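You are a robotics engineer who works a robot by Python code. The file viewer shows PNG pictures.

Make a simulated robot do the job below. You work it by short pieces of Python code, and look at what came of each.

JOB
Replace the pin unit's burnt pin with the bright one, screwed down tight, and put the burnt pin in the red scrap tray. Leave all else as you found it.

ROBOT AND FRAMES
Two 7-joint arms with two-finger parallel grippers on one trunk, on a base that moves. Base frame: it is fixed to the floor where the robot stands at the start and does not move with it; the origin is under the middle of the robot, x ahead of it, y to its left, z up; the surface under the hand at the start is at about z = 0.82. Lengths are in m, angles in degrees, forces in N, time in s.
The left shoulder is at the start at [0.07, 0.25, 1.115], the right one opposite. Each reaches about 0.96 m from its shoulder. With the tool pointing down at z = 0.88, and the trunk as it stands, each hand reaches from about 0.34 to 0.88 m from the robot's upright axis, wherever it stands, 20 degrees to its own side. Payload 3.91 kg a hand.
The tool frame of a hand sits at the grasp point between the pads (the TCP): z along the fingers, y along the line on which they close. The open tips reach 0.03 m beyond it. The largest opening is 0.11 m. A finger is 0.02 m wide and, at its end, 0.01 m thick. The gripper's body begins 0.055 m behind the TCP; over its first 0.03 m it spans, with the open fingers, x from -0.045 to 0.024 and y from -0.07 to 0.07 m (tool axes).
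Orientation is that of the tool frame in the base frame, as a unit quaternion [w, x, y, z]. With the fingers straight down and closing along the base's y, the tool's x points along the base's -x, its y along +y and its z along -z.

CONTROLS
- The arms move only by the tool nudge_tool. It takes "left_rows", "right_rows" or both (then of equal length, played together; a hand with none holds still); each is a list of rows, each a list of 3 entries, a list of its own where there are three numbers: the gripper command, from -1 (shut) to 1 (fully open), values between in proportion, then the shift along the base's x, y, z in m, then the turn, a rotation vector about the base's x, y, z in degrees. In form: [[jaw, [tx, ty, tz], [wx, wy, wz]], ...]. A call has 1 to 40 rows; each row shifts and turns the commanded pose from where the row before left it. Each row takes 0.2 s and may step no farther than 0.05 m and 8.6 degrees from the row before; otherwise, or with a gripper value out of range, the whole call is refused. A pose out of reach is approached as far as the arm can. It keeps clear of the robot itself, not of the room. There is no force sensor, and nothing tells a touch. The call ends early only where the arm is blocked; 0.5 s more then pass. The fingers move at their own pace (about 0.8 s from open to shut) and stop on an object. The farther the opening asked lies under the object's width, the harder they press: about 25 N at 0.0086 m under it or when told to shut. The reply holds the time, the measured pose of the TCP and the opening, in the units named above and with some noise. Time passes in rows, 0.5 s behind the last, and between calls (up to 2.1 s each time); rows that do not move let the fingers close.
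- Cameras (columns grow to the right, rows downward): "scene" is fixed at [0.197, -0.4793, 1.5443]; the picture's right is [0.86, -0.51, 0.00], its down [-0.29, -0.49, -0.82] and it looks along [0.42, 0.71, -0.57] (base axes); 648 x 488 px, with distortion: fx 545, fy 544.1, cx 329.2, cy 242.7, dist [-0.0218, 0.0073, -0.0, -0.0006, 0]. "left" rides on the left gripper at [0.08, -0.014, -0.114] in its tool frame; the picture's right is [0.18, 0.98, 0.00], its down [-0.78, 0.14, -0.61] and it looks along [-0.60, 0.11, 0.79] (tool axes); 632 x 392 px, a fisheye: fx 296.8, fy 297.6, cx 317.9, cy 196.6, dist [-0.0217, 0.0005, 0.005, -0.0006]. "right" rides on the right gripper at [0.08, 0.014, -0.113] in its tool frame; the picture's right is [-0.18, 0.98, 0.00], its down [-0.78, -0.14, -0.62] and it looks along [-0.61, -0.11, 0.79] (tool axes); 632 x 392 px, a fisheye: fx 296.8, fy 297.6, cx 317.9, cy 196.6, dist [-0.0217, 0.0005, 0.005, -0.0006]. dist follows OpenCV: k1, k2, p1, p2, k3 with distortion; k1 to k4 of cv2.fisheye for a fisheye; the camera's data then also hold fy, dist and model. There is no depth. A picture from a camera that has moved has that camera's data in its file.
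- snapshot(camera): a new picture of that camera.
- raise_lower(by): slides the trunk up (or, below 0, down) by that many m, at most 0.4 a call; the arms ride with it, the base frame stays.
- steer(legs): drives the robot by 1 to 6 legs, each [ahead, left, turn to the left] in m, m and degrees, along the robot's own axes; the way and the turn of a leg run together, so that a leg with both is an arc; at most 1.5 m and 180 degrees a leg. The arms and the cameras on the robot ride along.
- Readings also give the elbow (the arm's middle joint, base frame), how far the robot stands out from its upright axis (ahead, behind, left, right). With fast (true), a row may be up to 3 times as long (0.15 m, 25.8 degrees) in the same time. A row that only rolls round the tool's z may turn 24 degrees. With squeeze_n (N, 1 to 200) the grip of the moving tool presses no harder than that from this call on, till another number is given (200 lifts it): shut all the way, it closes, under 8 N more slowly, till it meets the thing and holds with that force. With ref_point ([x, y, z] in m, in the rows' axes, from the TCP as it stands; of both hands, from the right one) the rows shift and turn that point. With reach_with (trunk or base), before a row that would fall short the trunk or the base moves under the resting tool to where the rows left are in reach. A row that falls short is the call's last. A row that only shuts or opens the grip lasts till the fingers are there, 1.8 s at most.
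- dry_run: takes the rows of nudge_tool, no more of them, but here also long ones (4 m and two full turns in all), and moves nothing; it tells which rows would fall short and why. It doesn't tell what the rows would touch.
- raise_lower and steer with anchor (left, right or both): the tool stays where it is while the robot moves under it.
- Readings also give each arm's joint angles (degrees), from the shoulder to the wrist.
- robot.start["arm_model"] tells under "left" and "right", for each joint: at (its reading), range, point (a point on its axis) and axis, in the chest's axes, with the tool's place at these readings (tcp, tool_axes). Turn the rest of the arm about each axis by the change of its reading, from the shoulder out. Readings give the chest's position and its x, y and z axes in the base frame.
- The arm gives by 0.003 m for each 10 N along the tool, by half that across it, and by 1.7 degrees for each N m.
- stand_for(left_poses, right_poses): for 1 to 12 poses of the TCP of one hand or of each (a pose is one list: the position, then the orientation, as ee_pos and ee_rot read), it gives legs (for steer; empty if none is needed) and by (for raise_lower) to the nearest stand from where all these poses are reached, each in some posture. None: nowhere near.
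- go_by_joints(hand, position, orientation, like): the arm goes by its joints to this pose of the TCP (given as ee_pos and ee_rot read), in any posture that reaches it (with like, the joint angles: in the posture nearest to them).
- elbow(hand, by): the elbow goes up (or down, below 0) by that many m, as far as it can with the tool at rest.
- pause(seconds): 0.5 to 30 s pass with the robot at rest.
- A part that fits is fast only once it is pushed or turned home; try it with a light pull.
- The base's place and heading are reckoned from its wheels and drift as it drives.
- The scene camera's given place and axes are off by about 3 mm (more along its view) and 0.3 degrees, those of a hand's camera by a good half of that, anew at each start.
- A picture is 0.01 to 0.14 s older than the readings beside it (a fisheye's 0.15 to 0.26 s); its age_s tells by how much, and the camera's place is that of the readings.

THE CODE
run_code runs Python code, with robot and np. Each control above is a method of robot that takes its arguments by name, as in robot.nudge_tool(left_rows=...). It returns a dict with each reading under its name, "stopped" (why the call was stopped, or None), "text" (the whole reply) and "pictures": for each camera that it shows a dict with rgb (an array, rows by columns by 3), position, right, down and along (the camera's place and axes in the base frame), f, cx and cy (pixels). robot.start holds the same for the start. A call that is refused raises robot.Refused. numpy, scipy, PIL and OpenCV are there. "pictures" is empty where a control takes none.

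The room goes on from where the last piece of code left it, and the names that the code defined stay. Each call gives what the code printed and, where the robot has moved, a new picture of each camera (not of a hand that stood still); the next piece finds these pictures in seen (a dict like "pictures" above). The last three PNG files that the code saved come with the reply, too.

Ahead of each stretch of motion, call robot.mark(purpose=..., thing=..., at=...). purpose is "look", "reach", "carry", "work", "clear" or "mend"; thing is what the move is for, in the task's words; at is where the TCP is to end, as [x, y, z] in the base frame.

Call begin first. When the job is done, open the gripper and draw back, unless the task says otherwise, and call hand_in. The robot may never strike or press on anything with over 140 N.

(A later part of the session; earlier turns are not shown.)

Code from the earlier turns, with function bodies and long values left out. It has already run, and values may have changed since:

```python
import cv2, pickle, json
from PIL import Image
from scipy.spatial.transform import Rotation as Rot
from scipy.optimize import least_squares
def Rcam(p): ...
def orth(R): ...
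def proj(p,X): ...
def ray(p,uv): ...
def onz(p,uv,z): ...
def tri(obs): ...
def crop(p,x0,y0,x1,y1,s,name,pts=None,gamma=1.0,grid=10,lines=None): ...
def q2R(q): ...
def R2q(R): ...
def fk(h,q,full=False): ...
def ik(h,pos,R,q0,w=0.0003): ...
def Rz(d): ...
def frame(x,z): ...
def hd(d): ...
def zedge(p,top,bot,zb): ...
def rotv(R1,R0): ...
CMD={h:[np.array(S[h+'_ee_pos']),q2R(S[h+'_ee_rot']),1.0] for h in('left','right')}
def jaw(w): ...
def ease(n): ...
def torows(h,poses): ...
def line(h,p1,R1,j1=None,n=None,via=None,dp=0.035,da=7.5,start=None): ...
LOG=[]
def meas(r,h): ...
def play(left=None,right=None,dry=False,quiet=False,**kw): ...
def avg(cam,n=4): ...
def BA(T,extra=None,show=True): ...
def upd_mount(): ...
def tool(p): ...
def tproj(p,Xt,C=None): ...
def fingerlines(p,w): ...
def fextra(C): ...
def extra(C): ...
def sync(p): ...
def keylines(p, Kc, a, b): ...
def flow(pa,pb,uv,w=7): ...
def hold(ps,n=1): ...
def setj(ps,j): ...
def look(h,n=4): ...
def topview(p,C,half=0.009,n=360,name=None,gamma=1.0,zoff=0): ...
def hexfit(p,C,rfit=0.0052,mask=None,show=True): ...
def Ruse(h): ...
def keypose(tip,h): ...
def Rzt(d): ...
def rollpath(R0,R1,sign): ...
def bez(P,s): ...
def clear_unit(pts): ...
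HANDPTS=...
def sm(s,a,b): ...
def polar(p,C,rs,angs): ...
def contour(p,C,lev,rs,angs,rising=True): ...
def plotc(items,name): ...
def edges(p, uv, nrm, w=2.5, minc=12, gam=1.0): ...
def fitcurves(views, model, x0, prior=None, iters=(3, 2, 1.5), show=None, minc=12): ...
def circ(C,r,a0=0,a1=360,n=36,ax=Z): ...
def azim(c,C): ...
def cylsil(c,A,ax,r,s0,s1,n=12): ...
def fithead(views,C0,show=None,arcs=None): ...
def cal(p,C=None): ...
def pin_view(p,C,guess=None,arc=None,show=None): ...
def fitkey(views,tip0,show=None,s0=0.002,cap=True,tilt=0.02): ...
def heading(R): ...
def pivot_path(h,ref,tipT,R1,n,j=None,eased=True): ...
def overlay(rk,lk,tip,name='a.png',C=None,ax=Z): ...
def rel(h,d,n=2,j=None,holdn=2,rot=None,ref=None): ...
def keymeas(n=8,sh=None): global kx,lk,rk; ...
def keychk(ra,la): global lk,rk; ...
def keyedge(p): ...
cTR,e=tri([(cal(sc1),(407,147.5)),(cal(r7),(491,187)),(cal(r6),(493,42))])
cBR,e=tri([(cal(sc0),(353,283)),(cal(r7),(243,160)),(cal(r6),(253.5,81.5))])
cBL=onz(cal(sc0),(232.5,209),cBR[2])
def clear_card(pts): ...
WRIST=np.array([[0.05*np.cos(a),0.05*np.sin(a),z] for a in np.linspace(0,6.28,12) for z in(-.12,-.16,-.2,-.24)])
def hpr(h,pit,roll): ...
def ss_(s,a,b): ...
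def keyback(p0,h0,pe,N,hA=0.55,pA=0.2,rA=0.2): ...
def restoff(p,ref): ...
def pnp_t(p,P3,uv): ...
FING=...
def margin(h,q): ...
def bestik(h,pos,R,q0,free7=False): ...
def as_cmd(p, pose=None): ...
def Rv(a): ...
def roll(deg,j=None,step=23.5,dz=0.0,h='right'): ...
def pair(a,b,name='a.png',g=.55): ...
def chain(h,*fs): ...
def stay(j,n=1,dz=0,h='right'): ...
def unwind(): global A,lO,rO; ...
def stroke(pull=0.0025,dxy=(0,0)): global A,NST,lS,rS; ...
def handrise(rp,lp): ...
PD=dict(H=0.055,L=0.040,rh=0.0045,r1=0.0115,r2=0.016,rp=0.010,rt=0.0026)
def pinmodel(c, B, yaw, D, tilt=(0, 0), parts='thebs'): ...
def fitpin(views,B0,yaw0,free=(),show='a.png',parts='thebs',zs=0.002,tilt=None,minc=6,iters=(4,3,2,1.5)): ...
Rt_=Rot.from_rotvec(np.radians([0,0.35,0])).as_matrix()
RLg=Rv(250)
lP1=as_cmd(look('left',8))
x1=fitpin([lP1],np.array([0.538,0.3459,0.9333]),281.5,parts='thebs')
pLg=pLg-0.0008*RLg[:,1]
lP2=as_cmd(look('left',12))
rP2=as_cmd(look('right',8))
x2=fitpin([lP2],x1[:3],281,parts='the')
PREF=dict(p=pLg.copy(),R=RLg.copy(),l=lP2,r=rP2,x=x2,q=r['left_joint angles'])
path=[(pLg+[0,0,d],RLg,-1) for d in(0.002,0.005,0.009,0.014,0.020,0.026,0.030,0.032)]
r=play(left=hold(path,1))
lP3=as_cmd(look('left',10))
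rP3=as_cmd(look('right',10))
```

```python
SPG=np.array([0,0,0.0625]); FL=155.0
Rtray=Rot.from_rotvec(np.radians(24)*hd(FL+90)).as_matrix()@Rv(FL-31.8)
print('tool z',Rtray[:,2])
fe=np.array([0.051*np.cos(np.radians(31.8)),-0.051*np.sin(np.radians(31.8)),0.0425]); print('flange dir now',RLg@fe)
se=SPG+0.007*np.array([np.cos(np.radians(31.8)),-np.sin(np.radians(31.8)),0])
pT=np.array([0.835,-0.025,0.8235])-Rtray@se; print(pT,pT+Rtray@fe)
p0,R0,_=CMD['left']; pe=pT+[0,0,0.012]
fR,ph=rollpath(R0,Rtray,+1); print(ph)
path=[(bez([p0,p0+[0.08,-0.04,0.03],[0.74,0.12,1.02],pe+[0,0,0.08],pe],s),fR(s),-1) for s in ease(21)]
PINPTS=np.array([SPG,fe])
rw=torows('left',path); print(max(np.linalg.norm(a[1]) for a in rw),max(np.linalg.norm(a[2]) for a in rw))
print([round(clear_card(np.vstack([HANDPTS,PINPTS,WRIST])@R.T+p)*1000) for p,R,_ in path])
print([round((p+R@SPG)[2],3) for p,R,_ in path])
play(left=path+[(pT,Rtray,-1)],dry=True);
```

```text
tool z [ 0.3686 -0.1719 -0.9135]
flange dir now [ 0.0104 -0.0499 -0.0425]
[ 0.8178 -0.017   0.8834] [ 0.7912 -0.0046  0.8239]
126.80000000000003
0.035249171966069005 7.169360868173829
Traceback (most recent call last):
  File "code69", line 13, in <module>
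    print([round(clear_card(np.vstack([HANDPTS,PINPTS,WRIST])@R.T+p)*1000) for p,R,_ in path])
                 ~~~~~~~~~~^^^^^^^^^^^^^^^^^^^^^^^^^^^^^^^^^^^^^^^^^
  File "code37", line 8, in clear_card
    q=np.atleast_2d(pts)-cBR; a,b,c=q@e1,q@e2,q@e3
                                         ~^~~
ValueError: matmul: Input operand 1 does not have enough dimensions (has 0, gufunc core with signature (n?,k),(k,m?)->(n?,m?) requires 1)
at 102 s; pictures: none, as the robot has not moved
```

```python
_c1=(cBL-cBR); _L1=np.linalg.norm(_c1); _c1=_c1/_L1; _c2=cTR-cBR; _c2=_c2-_c1*(_c2@_c1); _L2=np.linalg.norm(_c2); _c2=_c2/_L2; _c3=np.cross(_c1,_c2)
def clear_card(pts):
    q=np.atleast_2d(pts)-cBR; a,b,c=q@_c1,q@_c2,q@_c3
    return np.sqrt(np.maximum(0,np.maximum(-a,a-_L1))**2+np.maximum(0,np.maximum(-b,b-_L2))**2+c**2).min()
print([round(clear_card(np.vstack([HANDPTS,PINPTS,WRIST])@R.T+p)*1000) for p,R,_ in path])
print([round(float((p+R@SPG)[2]),3) for p,R,_ in path])
play(left=path+[(pT,Rtray,-1)],dry=True);
```

```text
[155, 151, 145, 138, 130, 116, 105, 106, 108, 99, 107, 129, 150, 165, 182, 189, 185, 180, 177, 174, 173]
[0.941, 0.944, 0.948, 0.952, 0.954, 0.955, 0.954, 0.952, 0.949, 0.945, 0.939, 0.932, 0.923, 0.914, 0.903, 0.891, 0.877, 0.863, 0.851, 0.843, 0.838]
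left hand would fall short: row 7, 8, 9, 10, 11, 12, 13, 14, 15, 16, 17, 18, 19, 22 (row 7: joint 1, 2 at its end (1 is at the shoulder); short by 0.034 m and 7.0 degrees; another posture of the arm reaches the last pose; with reach_with the robot looks for a place from which the rows are in reach)
at 102 s; pictures: scene
```

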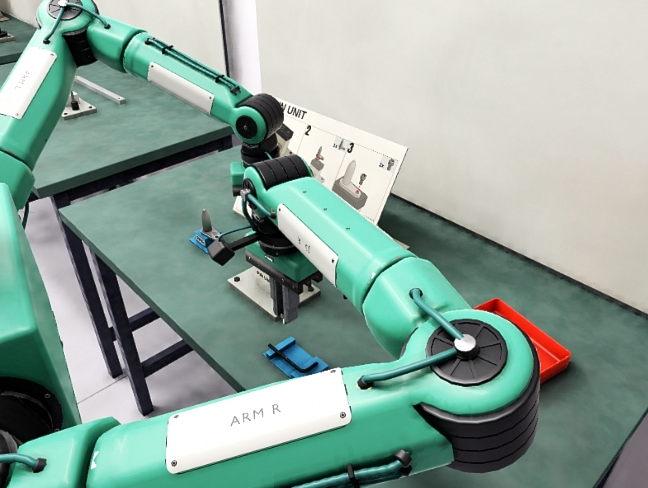

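```python
BASE=np.array([0.0,0.1093,0]); BASE0=np.array([-0.0029,0.0015,0])
def tobody(p,R,th): return BASE0+Rz(-th)@(p-BASE),Rz(-th)@R
for th in(-22,-26,-30,-35,-40):
    for tp in([0.835,-0.025],[0.82,-0.005]):
        pt=np.r_[tp,0.8235]-Rtray@se
        p,R=tobody(pt,Rtray,th); q,e=bestik('left',p,R,np.array([-48,139,47,90,116,-60,30.])); print(th,tp,np.round(q),round(e,3),round(margin('left',q).min()))
```

```text
-22 [0.835, -0.025] [-66. 147.  45.  87.  93. -34.  19.] 7.886 0
-22 [0.82, -0.005] [-66. 147.  45.  88.  92. -36.  19.] 5.938 0
-26 [0.835, -0.025] [-66. 147.  42.  84.  95. -36.  18.] 4.645 0
-26 [0.82, -0.005] [-66. 147.  42.  85.  95. -39.  19.] 2.75 0
-30 [0.835, -0.025] [-66. 147.  39.  81.  98. -39.  18.] 1.526 0
-30 [0.82, -0.005] [-66. 146.  39.  83.  97. -41.  20.] 0.001 0
-35 [0.835, -0.025] [-64. 143.  36.  83.  98. -41.  19.] 0.001 2
-35 [0.82, -0.005] [-62. 140.  34.  88.  94. -40.  22.] 0.001 4
-40 [0.835, -0.025] [-59. 136.  30.  87.  95. -40.  22.] 0.001 7
-40 [0.82, -0.005] [-56. 134.  28.  92.  92. -40.  25.] 0.001 10
at 102 s; pictures: none, as the robot has not moved
```

```python
def ride(rb,r_before):
    # carry the commanded poses along with the base
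    x0,y0,h0=r_before['robot x, y, heading']; x1,y1,h1=rb['robot x, y, heading']
    for h in CMD:
        p,R,j=CMD[h]; CMD[h]=[np.array([x1,y1,0])+Rz(h1-h0)@(p-[x0,y0,0]),Rz(h1-h0)@R,j]
        pm,Rm=meas(rb,h); print(h,pm,'err',np.round((pm-CMD[h][0])*1000,1),np.round(np.degrees(rotv(Rm,CMD[h][1])),2),rb[h+'_grip_width'])
    print(rb['robot x, y, heading'],rb['stopped'])
rprev=LOG[-1]
rb=robot.steer(legs=[[0,0,-38]]); ride(rb,rprev); LOG.append(rb)
lT=look('left',4); scT=avg('scene',4)
```

```text
left [ 0.5693 -0.0388  1.0007] err [-1.1 -1.9 -1.3] [ 0.14 -0.08  0.09] 0.0195
right [ 0.3317 -0.1937  1.0198] err [-4.1 -3.8 -0.2] [0.07 0.34 0.24] 0.0123
[0.0012, 0.1127, -38.4] None
at 104 s; pictures: scene, right, left
```

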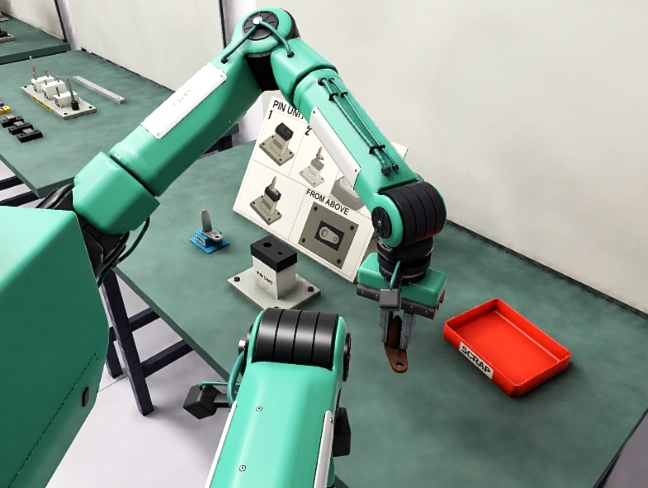

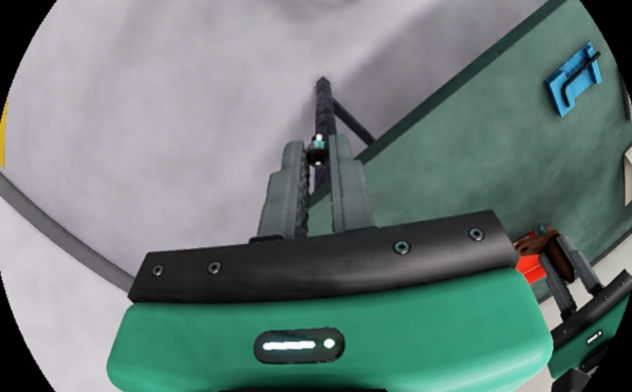

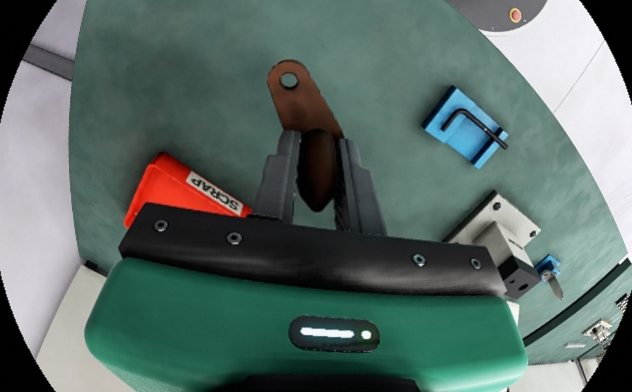

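```python
pT=np.array([0.83,-0.025,0.8235])-Rtray@se
p0,R0,_=CMD['left']; pe=pT+[0,0,0.008]
fR,ph=rollpath(R0,Rtray,+1); print(ph)
path=[(bez([p0,p0+[0.1,0,0.0],pe+[0,0,0.09],pe],s),fR(sm(s,0,.95)),-1) for s in ease(16)]
rw=torows('left',path); print(max(np.linalg.norm(a[1]) for a in rw),max(np.linalg.norm(a[2]) for a in rw))
print([tuple(np.round((p+R@fe)[[0,2]],3).tolist()) for p,R,_ in path])
d=play(left=path+[(pT,Rtray,-1)],dry=True)
if 'every row' in d['text']:
    r=play(left=hold(path,1)); lT=as_cmd(look('left',4)); scT=avg('scene',6)
    t,R=meas(r,'left'); crop(scT,430,270,590,410,6,'a.png',pts=proj(cal(scT),[t+R@se,t+R@fe,t]))
```

```text
88.40000000000002
0.025505832727341138 7.416672837262582
[(0.552, 0.959), (0.562, 0.959), (0.577, 0.958), (0.599, 0.956), (0.621, 0.952), (0.644, 0.946), (0.667, 0.939), (0.69, 0.931), (0.711, 0.92), (0.731, 0.908), (0.749, 0.895), (0.765, 0.879), (0.777, 0.861), (0.784, 0.847), (0.786, 0.837), (0.786, 0.832)]
every row is in reach
left t 108.3 pos [ 0.8132 -0.0204  0.8909] err mm [ 0.4 -3.4 -0.5] deg [-0.24 -0.06  0.12] w 0.0195 q [-64.0, 133.9, 42.0, 87.7, 88.7, -47.3, 23.8]
at 108 s; pictures: scene, left, a.png
```

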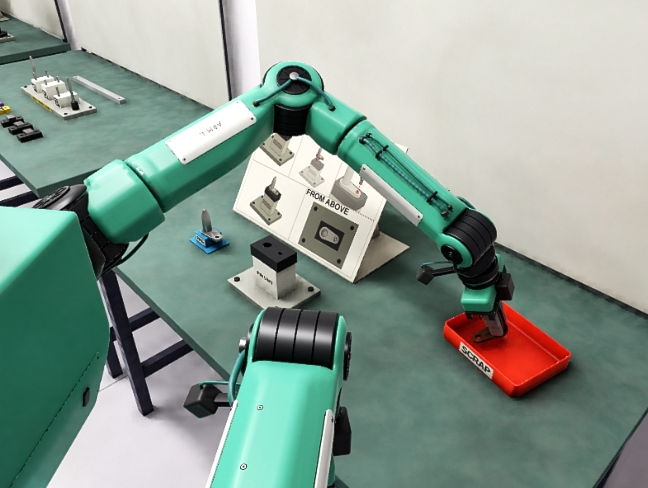

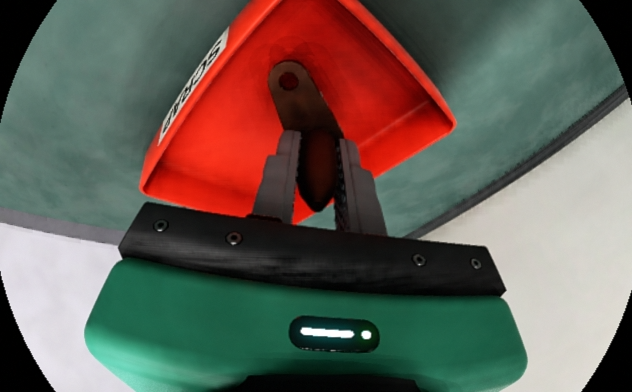

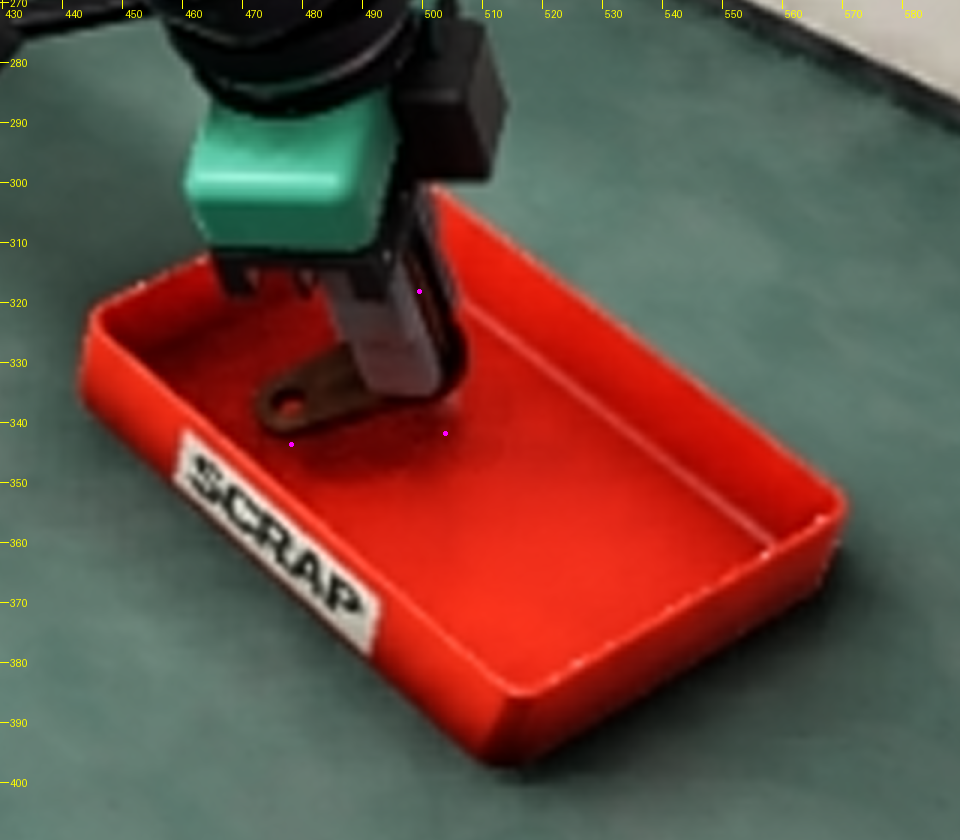

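```python
r=play(left=rel('left',[0,0,-0.008],3,holdn=2))
lT2=as_cmd(look('left',6)); scT2=avg('scene',6)
print('pin in hand',np.array(flow(lT,lT2,(288,81),12))-(288,81))
crop(scT2,440,290,540,370,9,'a.png',gamma=.8); crop(lT2,225,15,405,225,4,'b.png',gamma=.6)
```

```text
left t 109.5 pos [ 0.812  -0.0194  0.8842] err mm [-0.8 -2.4  0.8] deg [-0.32 -0.16  0.22] w 0.0195 q [-64.6, 134.1, 41.7, 87.8, 87.9, -46.5, 24.6]
pin in hand [-0.1227 -0.2369]
at 110 s; pictures: scene, left, a.png, b.png
```

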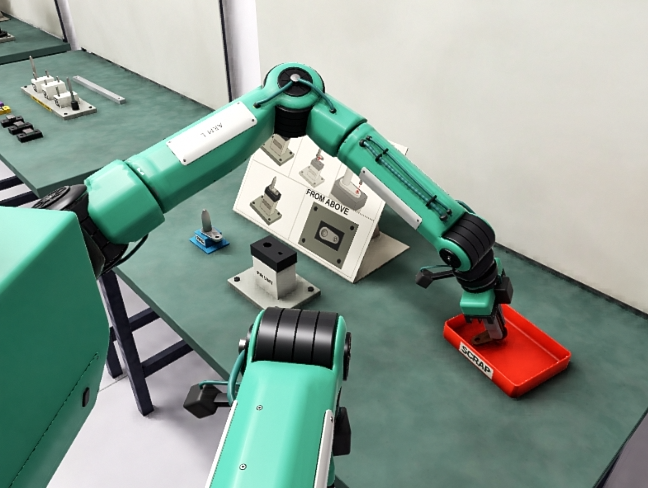

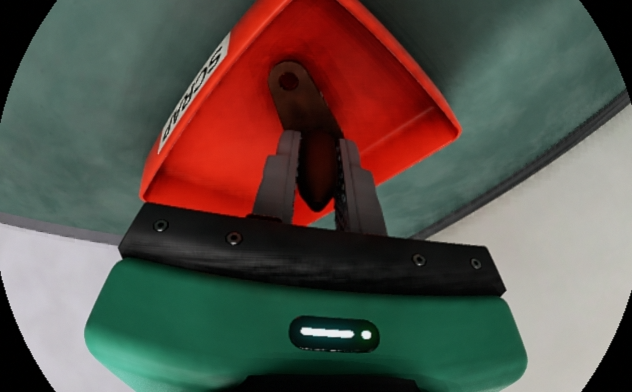

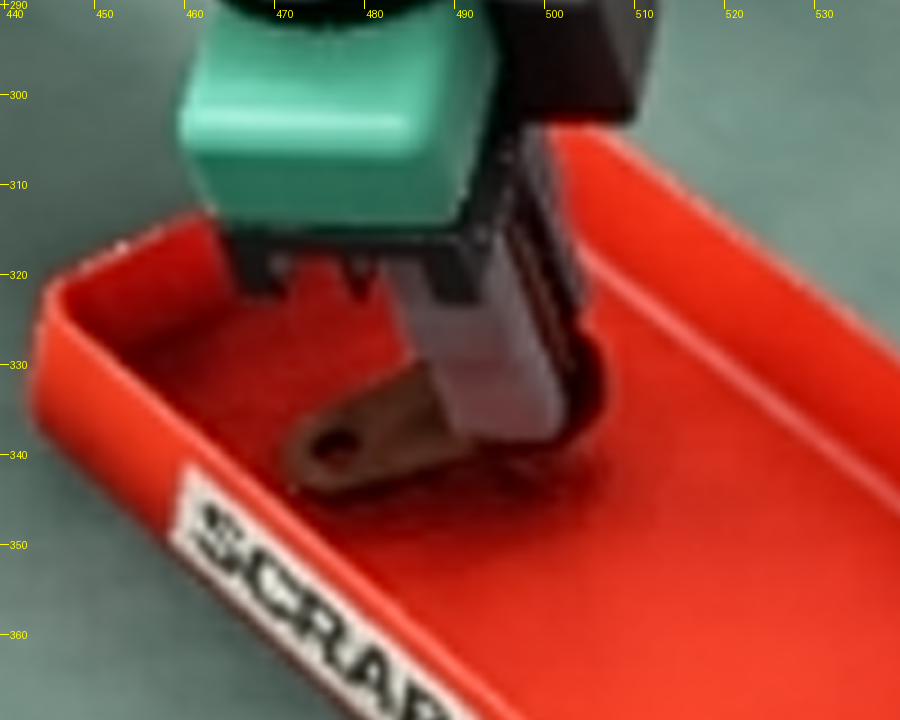

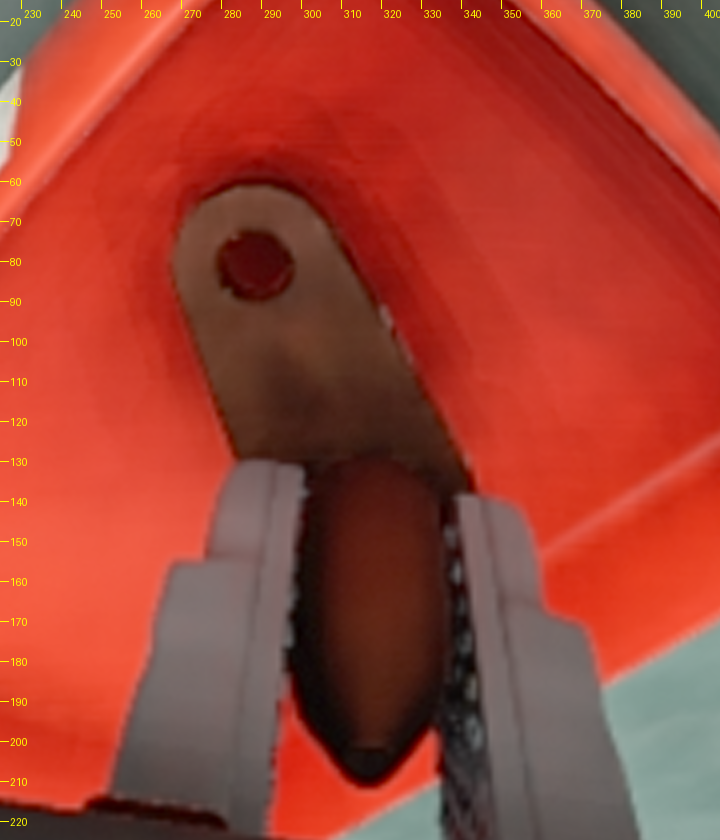

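```python
p0,R0,_=CMD['left']; Bc=np.array([0.0012,0.1127,0]); JP=jaw(0.04)
pe=Bc+Rz(-38.4)@(np.array([0.4877,0.568,0.975])-BASE); Re=Rv(250-38.4)
fR,ph=rollpath(R0,Re,-1); print(ph,pe)
pa=p0-0.055*R0[:,2]
path=[(p0,R0,JP)]*2+[(p0-d*R0[:,2],R0,JP) for d in(0.008,0.022,0.038,0.055)]
w=np.r_[np.ones(10),.75,.5,.25]; sN=np.cumsum(w)/w.sum()
path+=[(bez([pa,pa-0.06*R0[:,2],pe],s),fR(s),JP) for s in sN]
rw=torows('left',path); print(max(np.linalg.norm(a[1]) for a in rw),max(np.linalg.norm(a[2]) for a in rw))
print([round(clear_card(np.vstack([HANDPTS,FING*[1,1.5,1],WRIST])@R.T+p)*1000) for p,R,_ in path])
arc=[(Bc+Rz(a)@(pe-Bc),Rz(a)@Re) for a in range(0,42,4)]
print([round(clear_card(np.vstack([HANDPTS,FING*[1,1.5,1],WRIST])@R.T+p)*1000) for p,R in arc],[round(clear_unit(np.vstack([HANDPTS,FING*[1,1.5,1]])@R.T+p)*1000) for p,R in arc])
d=play(left=path,dry=True)
if 'every row' in d['text']:
    robot.mark(purpose='clear',thing='burnt pin',at=[float(a) for a in pe])
    r=play(left=path); scT3=avg('scene',6); crop(scT3,430,270,590,410,6,'a.png',gamma=.8)
```

```text
-88.39999999999999 [0.6683 0.1692 0.975 ]
0.0286673621449923 7.964807156398762
[171, 171, 171, 171, 171, 173, 181, 191, 202, 194, 185, 177, 161, 141, 125, 117, 118, 119, 117]
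[117, 97, 78, 73, 74, 78, 86, 96, 110, 126, 146] [113, 81, 53, 44, 38, 40, 59, 84, 109, 113, 113]
every row is in reach
left t 113.9 pos [0.6674 0.1668 0.9726] err mm [-0.9 -2.4 -2.4] deg [-0.05 -0.25  0.45] w 0.0402 q [-32.6, 108.8, 30.1, 112.1, 102.9, -80.4, 101.2]
at 114 s; pictures: scene, left, a.png
```

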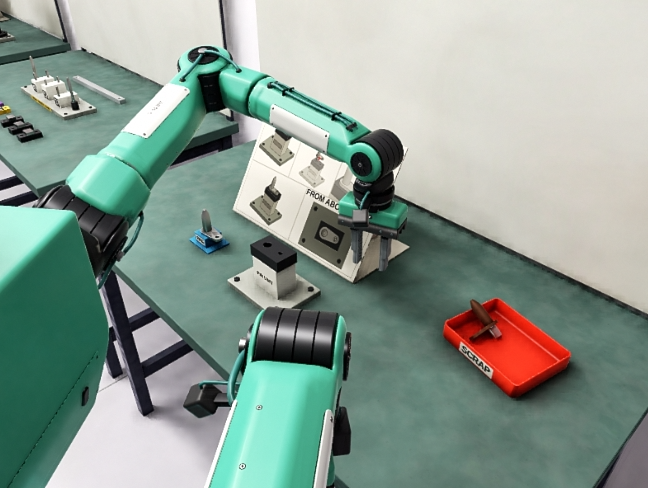

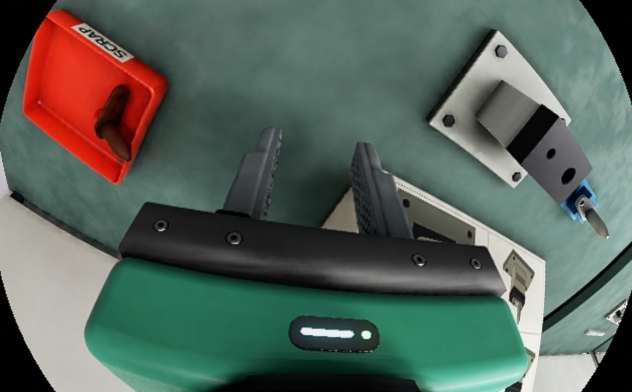

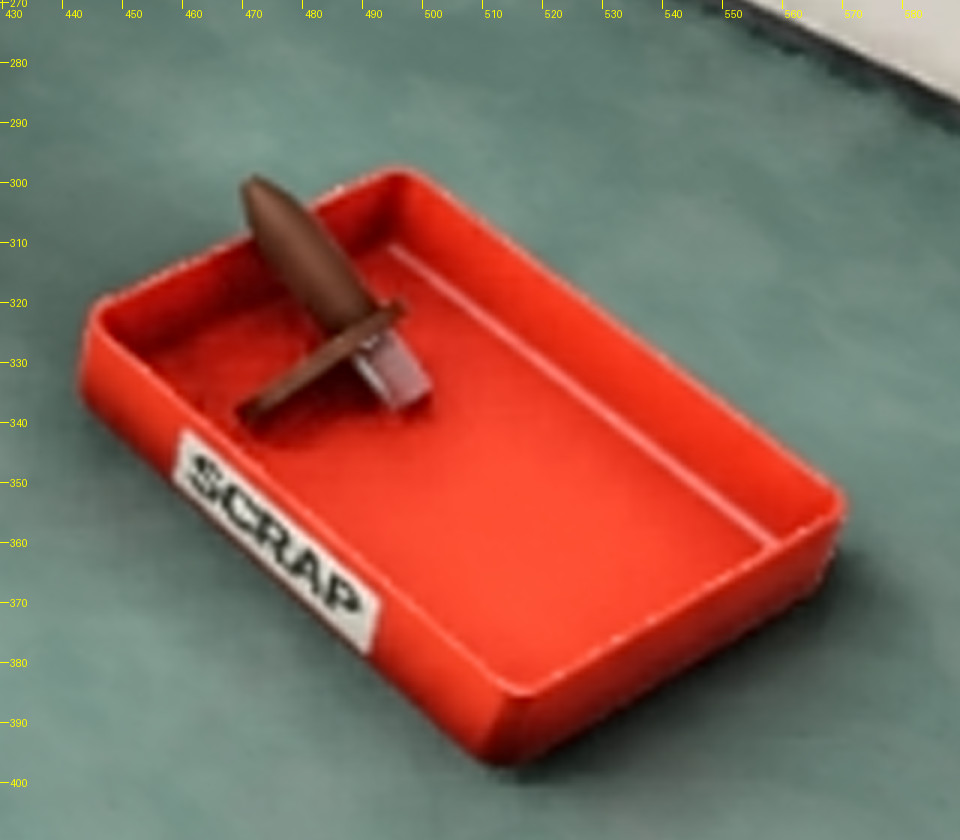

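```python
robot.mark(purpose='reach',thing='bright pin',at=[0.4877,0.568,0.892])
rprev=LOG[-1]
rb=robot.steer(legs=[[0,0,38.2]]); ride(rb,rprev); LOG.append(rb)
lN0=look('left',8); rN0=look('right',6); scN=avg('scene',4)
print(tool(lN0)[0],tool(rN0)[0])
crop(lN0,230,20,410,200,6,'a.png',gamma=.8); crop(scN,430,270,590,410,5,'b.png',gamma=.8)
```

```text
left [0.4785 0.5779 0.9733] err [-1.  -4.  -1.7] [ 0.39 -0.15  0.05] 0.0402
right [0.4507 0.0892 1.0203] err [-3.3 -4.   0.3] [-0.03  0.23  0.08] 0.0123
[0.0032, 0.1116, 1.4] None
[0.4769 0.5778 0.9718] [0.4504 0.0904 1.0208]
at 116 s; pictures: scene, right, left, a.png, b.png
```

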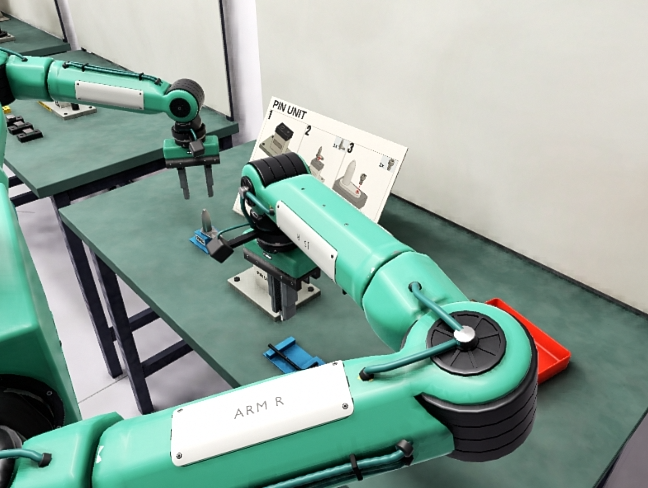

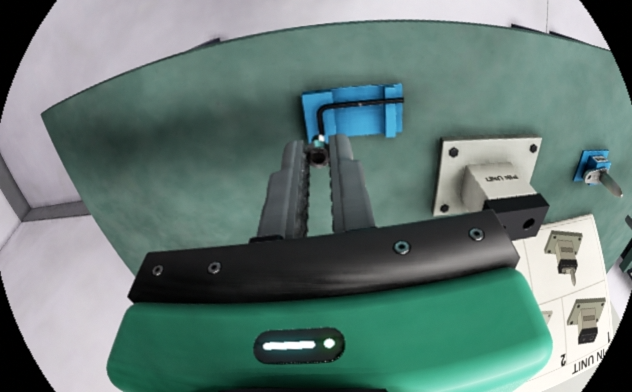

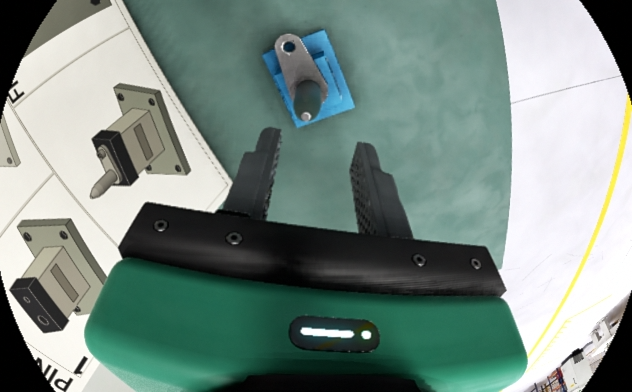

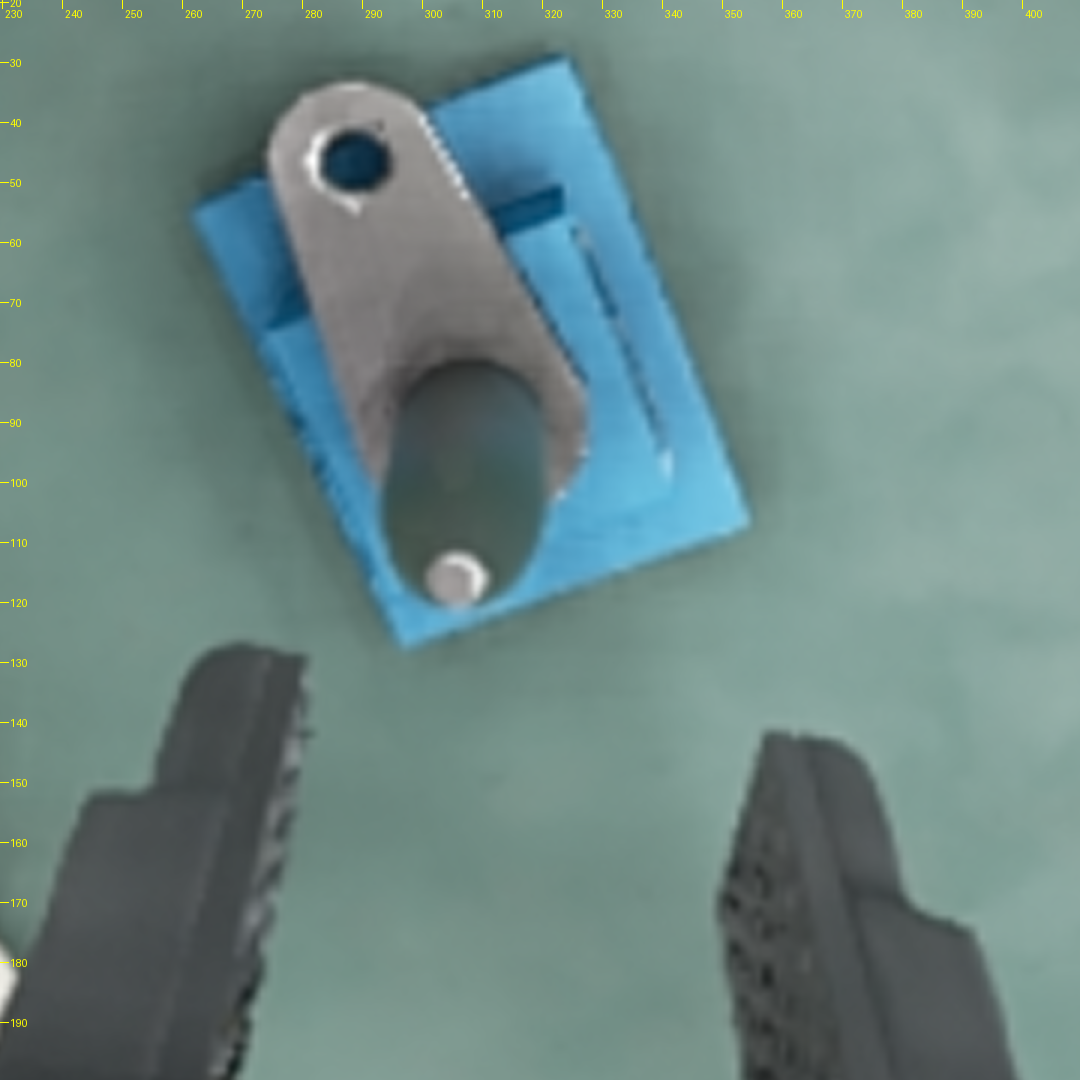

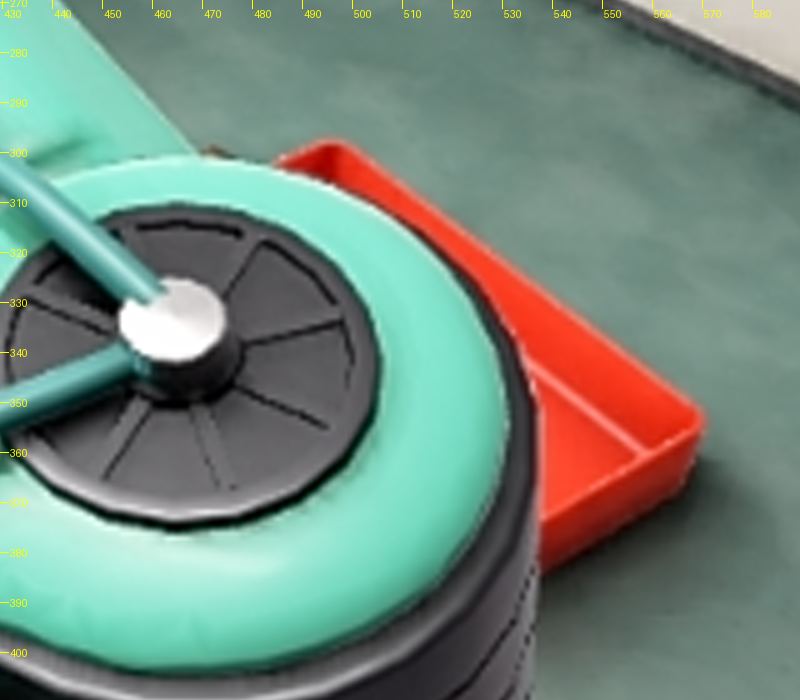

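```python
CMD['left']=[np.array([0.4777,0.5778,0.9728]),Rot.from_rotvec(np.radians([0.25,-0.1,0])).as_matrix()@Rv(251.4),JP]
CMD['right']=[np.array([0.4512,0.0906,1.0203]),Rv(196.6),-1]; A=196.6
lN0c=as_cmd(lN0); rN0c=as_cmd(rN0)
B0=onz(cal(lN0c),(305.7,116.2),0.9099); print(B0,onz(cal(lN0c),(288.6,46.5),0.855))
xn=fitpin([lN0c],np.r_[B0[:2],0.855],283,parts='teb')
# old command frame -> new command frame, from the right camera
pts=[((459,151),.836),((537,146),.836),((450,206),.836),((309,93),.8315),((409,85),.823),((555,203),.928),((590,148),.823)]
c0=cal(rP3); P3=np.array([onz(c0,uv,z) for uv,z in pts]); 
a_=cv2.cvtColor(rP3['rgb'].astype(np.uint8),cv2.COLOR_RGB2GRAY); b_=cv2.cvtColor(rN0['rgb'].astype(np.uint8),cv2.COLOR_RGB2GRAY)
uv0=np.array([p[0] for p in pts],np.float32)[:,None]; uv1,_,_=cv2.calcOpticalFlowPyrLK(a_,b_,uv0,uv0+np.float32([-6,0]),winSize=(13,13),maxLevel=1,flags=cv2.OPTFLOW_USE_INITIAL_FLOW); uv1=uv1[:,0]
print(np.round(uv1-uv0[:,0],1))
c1=cal(rN0c); piv=np.array([0.545,0.32,0])
s=least_squares(lambda x:np.r_[(proj(c1,(P3-piv)@Rz(x[3]*1000).T+piv+x[:3])-uv1).ravel(),x[2]/0.001],np.zeros(4),x_scale=.001,loss='soft_l1'); print(s.x*1000,np.round(s.fun,1))
WOFF=s.x.copy()
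def newp(p): return Rz(WOFF[3]*1000)@(np.asarray(p)-piv)+piv+WOFF[:3]
print('bright pin expected',newp([0.4877,0.568,0.855]))
```

```text
[0.4832 0.5709 0.9099] [0.4923 0.5323 0.855 ]
base [483.41 571.64 852.92] yaw 283.33 tilt [0.01 0.02] {} rms 0.39
[[-6.8  0.8]
 [-5.1  2.1]
 [-7.   1. ]
 [-7.8 -1. ]
 [-6.9 -0.7]
 [-6.5  2.1]
 [-4.   3. ]]
[-0.9183  3.3509  0.0452  0.4108] [-0.  -0.1 -0.2 -0.2 -0.1  0.   0.  -0.3 -0.   0.5  0.3  0.2 -0.2 -0.2  0. ]
bright pin expected [0.485  0.5709 0.855 ]
at 116 s; pictures: a.png
```

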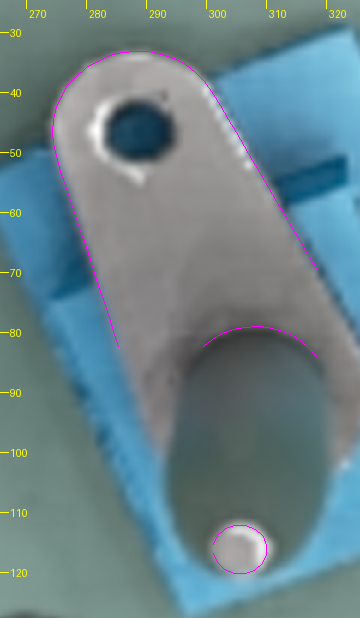

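```python
pN=np.array([0.4838,0.5714,0.891]); RN=Rv(251.6)
p0=CMD['left'][0]
path=[(bez([p0,pN+[0,0,0.05],pN],s),Rot.from_rotvec(rotv(RN,CMD['left'][1])*s).as_matrix()@CMD['left'][1],JP) for s in ease(7)]
r=play(left=hold(path,2))
lN1=as_cmd(look('left',8))
xn1=fitpin([lN1],np.array([0.4834,0.5716,0.854]),283.3,parts='teb')
print('in tool',RN.T@(xn1[:3]-pN))
xo=fitpin([lP1],x1[:3],281,parts='teb',show='b.png'); print('old, open',RLg.T@(xo[:3]-np.array([0.538,0.3459,0.970])))
xo2=fitpin([lP2],x1[:3],281,parts='teb',show='c.png'); print('old, shut',RLg.T@(xo2[:3]-PREF['p']))
```

```text
left t 118.8 pos [0.483  0.5729 0.8906] err mm [-0.8  1.5 -0.4] deg [ 0.23 -0.12 -0.15] w 0.0402 q [-42.4, 111.4, 27.2, 111.9, 98.5, -68.5, 103.0]
base [483.75 570.96 853.99] yaw 283.79 tilt [-0.14  0.46] {} rms 0.78
in tool [ 0.0004 -0.0001  0.037 ]
base [538.71 345.49 933.76] yaw 281.18 tilt [-0.16  0.06] {} rms 0.5
old, open [ 0.0001 -0.0008  0.0362]
base [537.96 345.83 933.31] yaw 281.91 tilt [-0.04  0.02] {} rms 0.4
old, shut [0.0001 0.0008 0.0367]
at 119 s; pictures: scene, left, a.png, b.png, c.png
```

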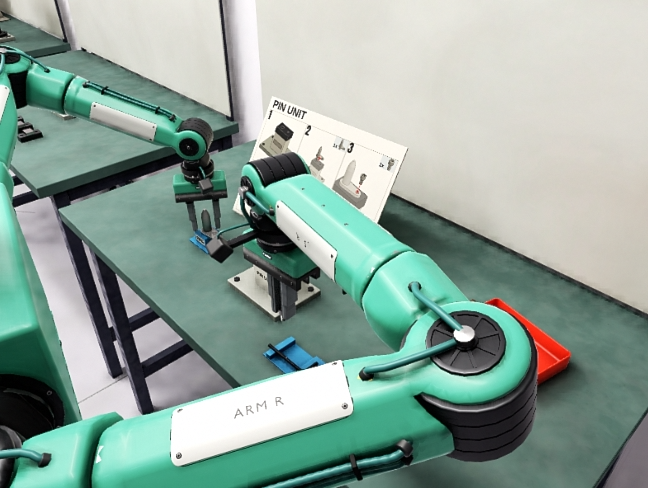

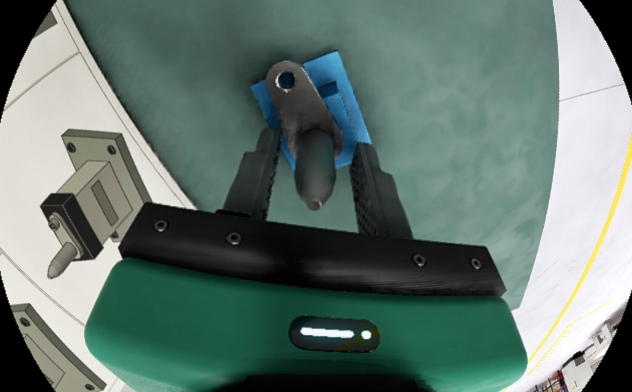

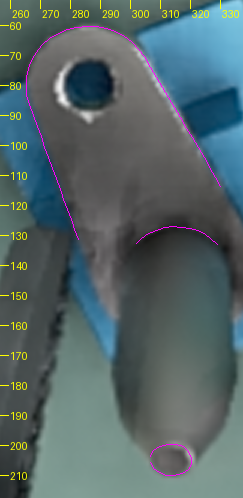

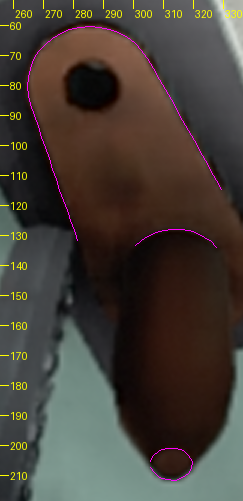

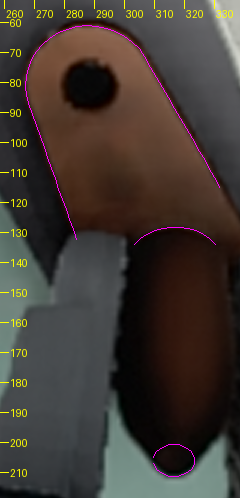

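```python
pN=pN-0.0009*RN[:,1]+0.0002*RN[:,0]-[0,0,0.0003]
r=play(left=[(pN,RN,jaw(0.026))]*2+[(pN,RN,-1)]*2)
robot.mark(purpose='carry',thing='bright pin to the pin unit',at=[float(a) for a in newp(PREF['p'])])
r=play(left=hold([(pN+[0,0,d],RN,-1) for d in(0.002,0.005,0.009,0.014,0.020,0.027,0.033,0.036)],0))
lN2=as_cmd(look('left',8))
xn2=fitpin([lN2],xn1[:3]+[0,0,.036],283.5,parts='teb')
print('in tool',RN.T@(xn2[:3]-CMD['left'][0]))
```

```text
left t 120.2 pos [0.484  0.5728 0.891 ] err mm [-0.6  1.9  0.3] deg [0.09 0.07 0.01] w 0.0194 q [-42.6, 111.6, 27.3, 111.6, 98.8, -68.3, 102.8]
left t 122.1 pos [0.4841 0.5728 0.928 ] err mm [-0.5  1.9  1.3] deg [0.09 0.07 0.01] w 0.0194 q [-38.4, 110.6, 28.9, 111.9, 100.9, -73.8, 102.2]
base [483.88 570.49 890.22] yaw 283.5 tilt [0.01 0.02] {} rms 0.82
in tool [0.0006 0.0005 0.0365]
at 122 s; pictures: scene, left, a.png
```

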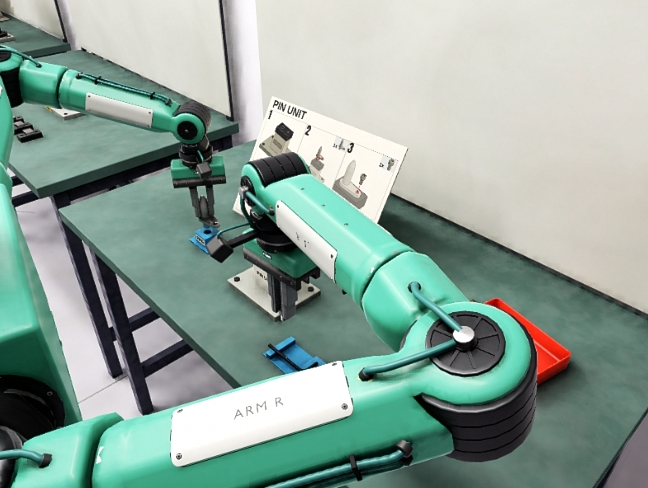

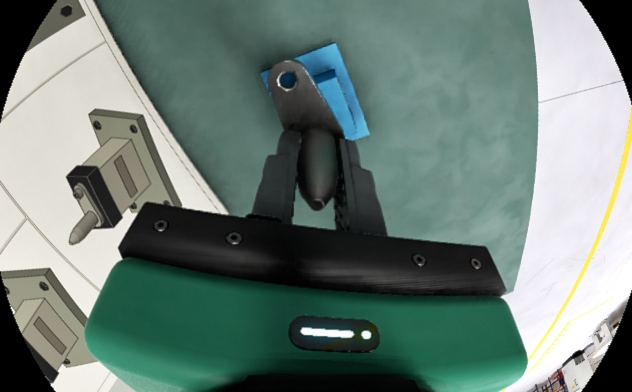

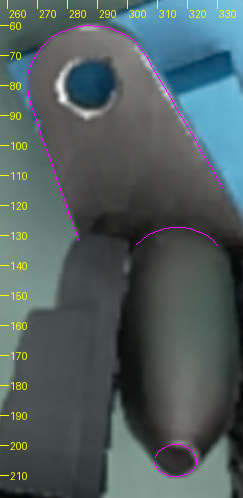

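```python
pe=newp(PREF['pU']); Re=Rv(250.4); p0=CMD['left'][0]; print(pe)
path=[(bez([p0,p0+[0.005,-0.02,0.09],pe+[-0.01,0.05,0.03],pe],s),Rv(251.6-1.2*s),-1) for s in ease(13)]
print([round(clear_unit(np.array([SPG,fe])@R.T+p)*1000) for p,R,_ in path],[round(float((p+R@SPG)[2]),3) for p,R,_ in path])
d=play(left=path,dry=True)
if 'every row' in d['text']:
    r=play(left=hold(path,2))
    lI=as_cmd(look('left',10)); rI=as_cmd(look('right',10))
    a=crop(lP3,225,15,405,225,4,None,gamma=.6); b=crop(lI,225,15,405,225,4,None,gamma=.6); Image.fromarray(np.hstack([np.array(a),np.array(b)])).save('a.png')
    a=crop(rP3,495,195,585,290,8,None,gamma=.6); b=crop(rI,489,197,579,292,8,None,gamma=.6); Image.fromarray(np.hstack([np.array(a),np.array(b)])).save('b.png')
```

```text
[0.5376 0.3489 1.002 ]
[39, 51, 68, 86, 99, 76, 55, 27, 0, 8, 9, 0, 0] [0.871, 0.883, 0.9, 0.918, 0.933, 0.943, 0.95, 0.953, 0.953, 0.95, 0.946, 0.942, 0.94]
every row is in reach
left t 125.2 pos [0.5361 0.3505 1.0026] err mm [-1.5  1.6  0.6] deg [-0.32  0.06  0.06] w 0.0194 q [-45.9, 141.2, 44.7, 110.1, 118.4, -67.6, 121.2]
at 125 s; pictures: scene, left, a.png, b.png
```

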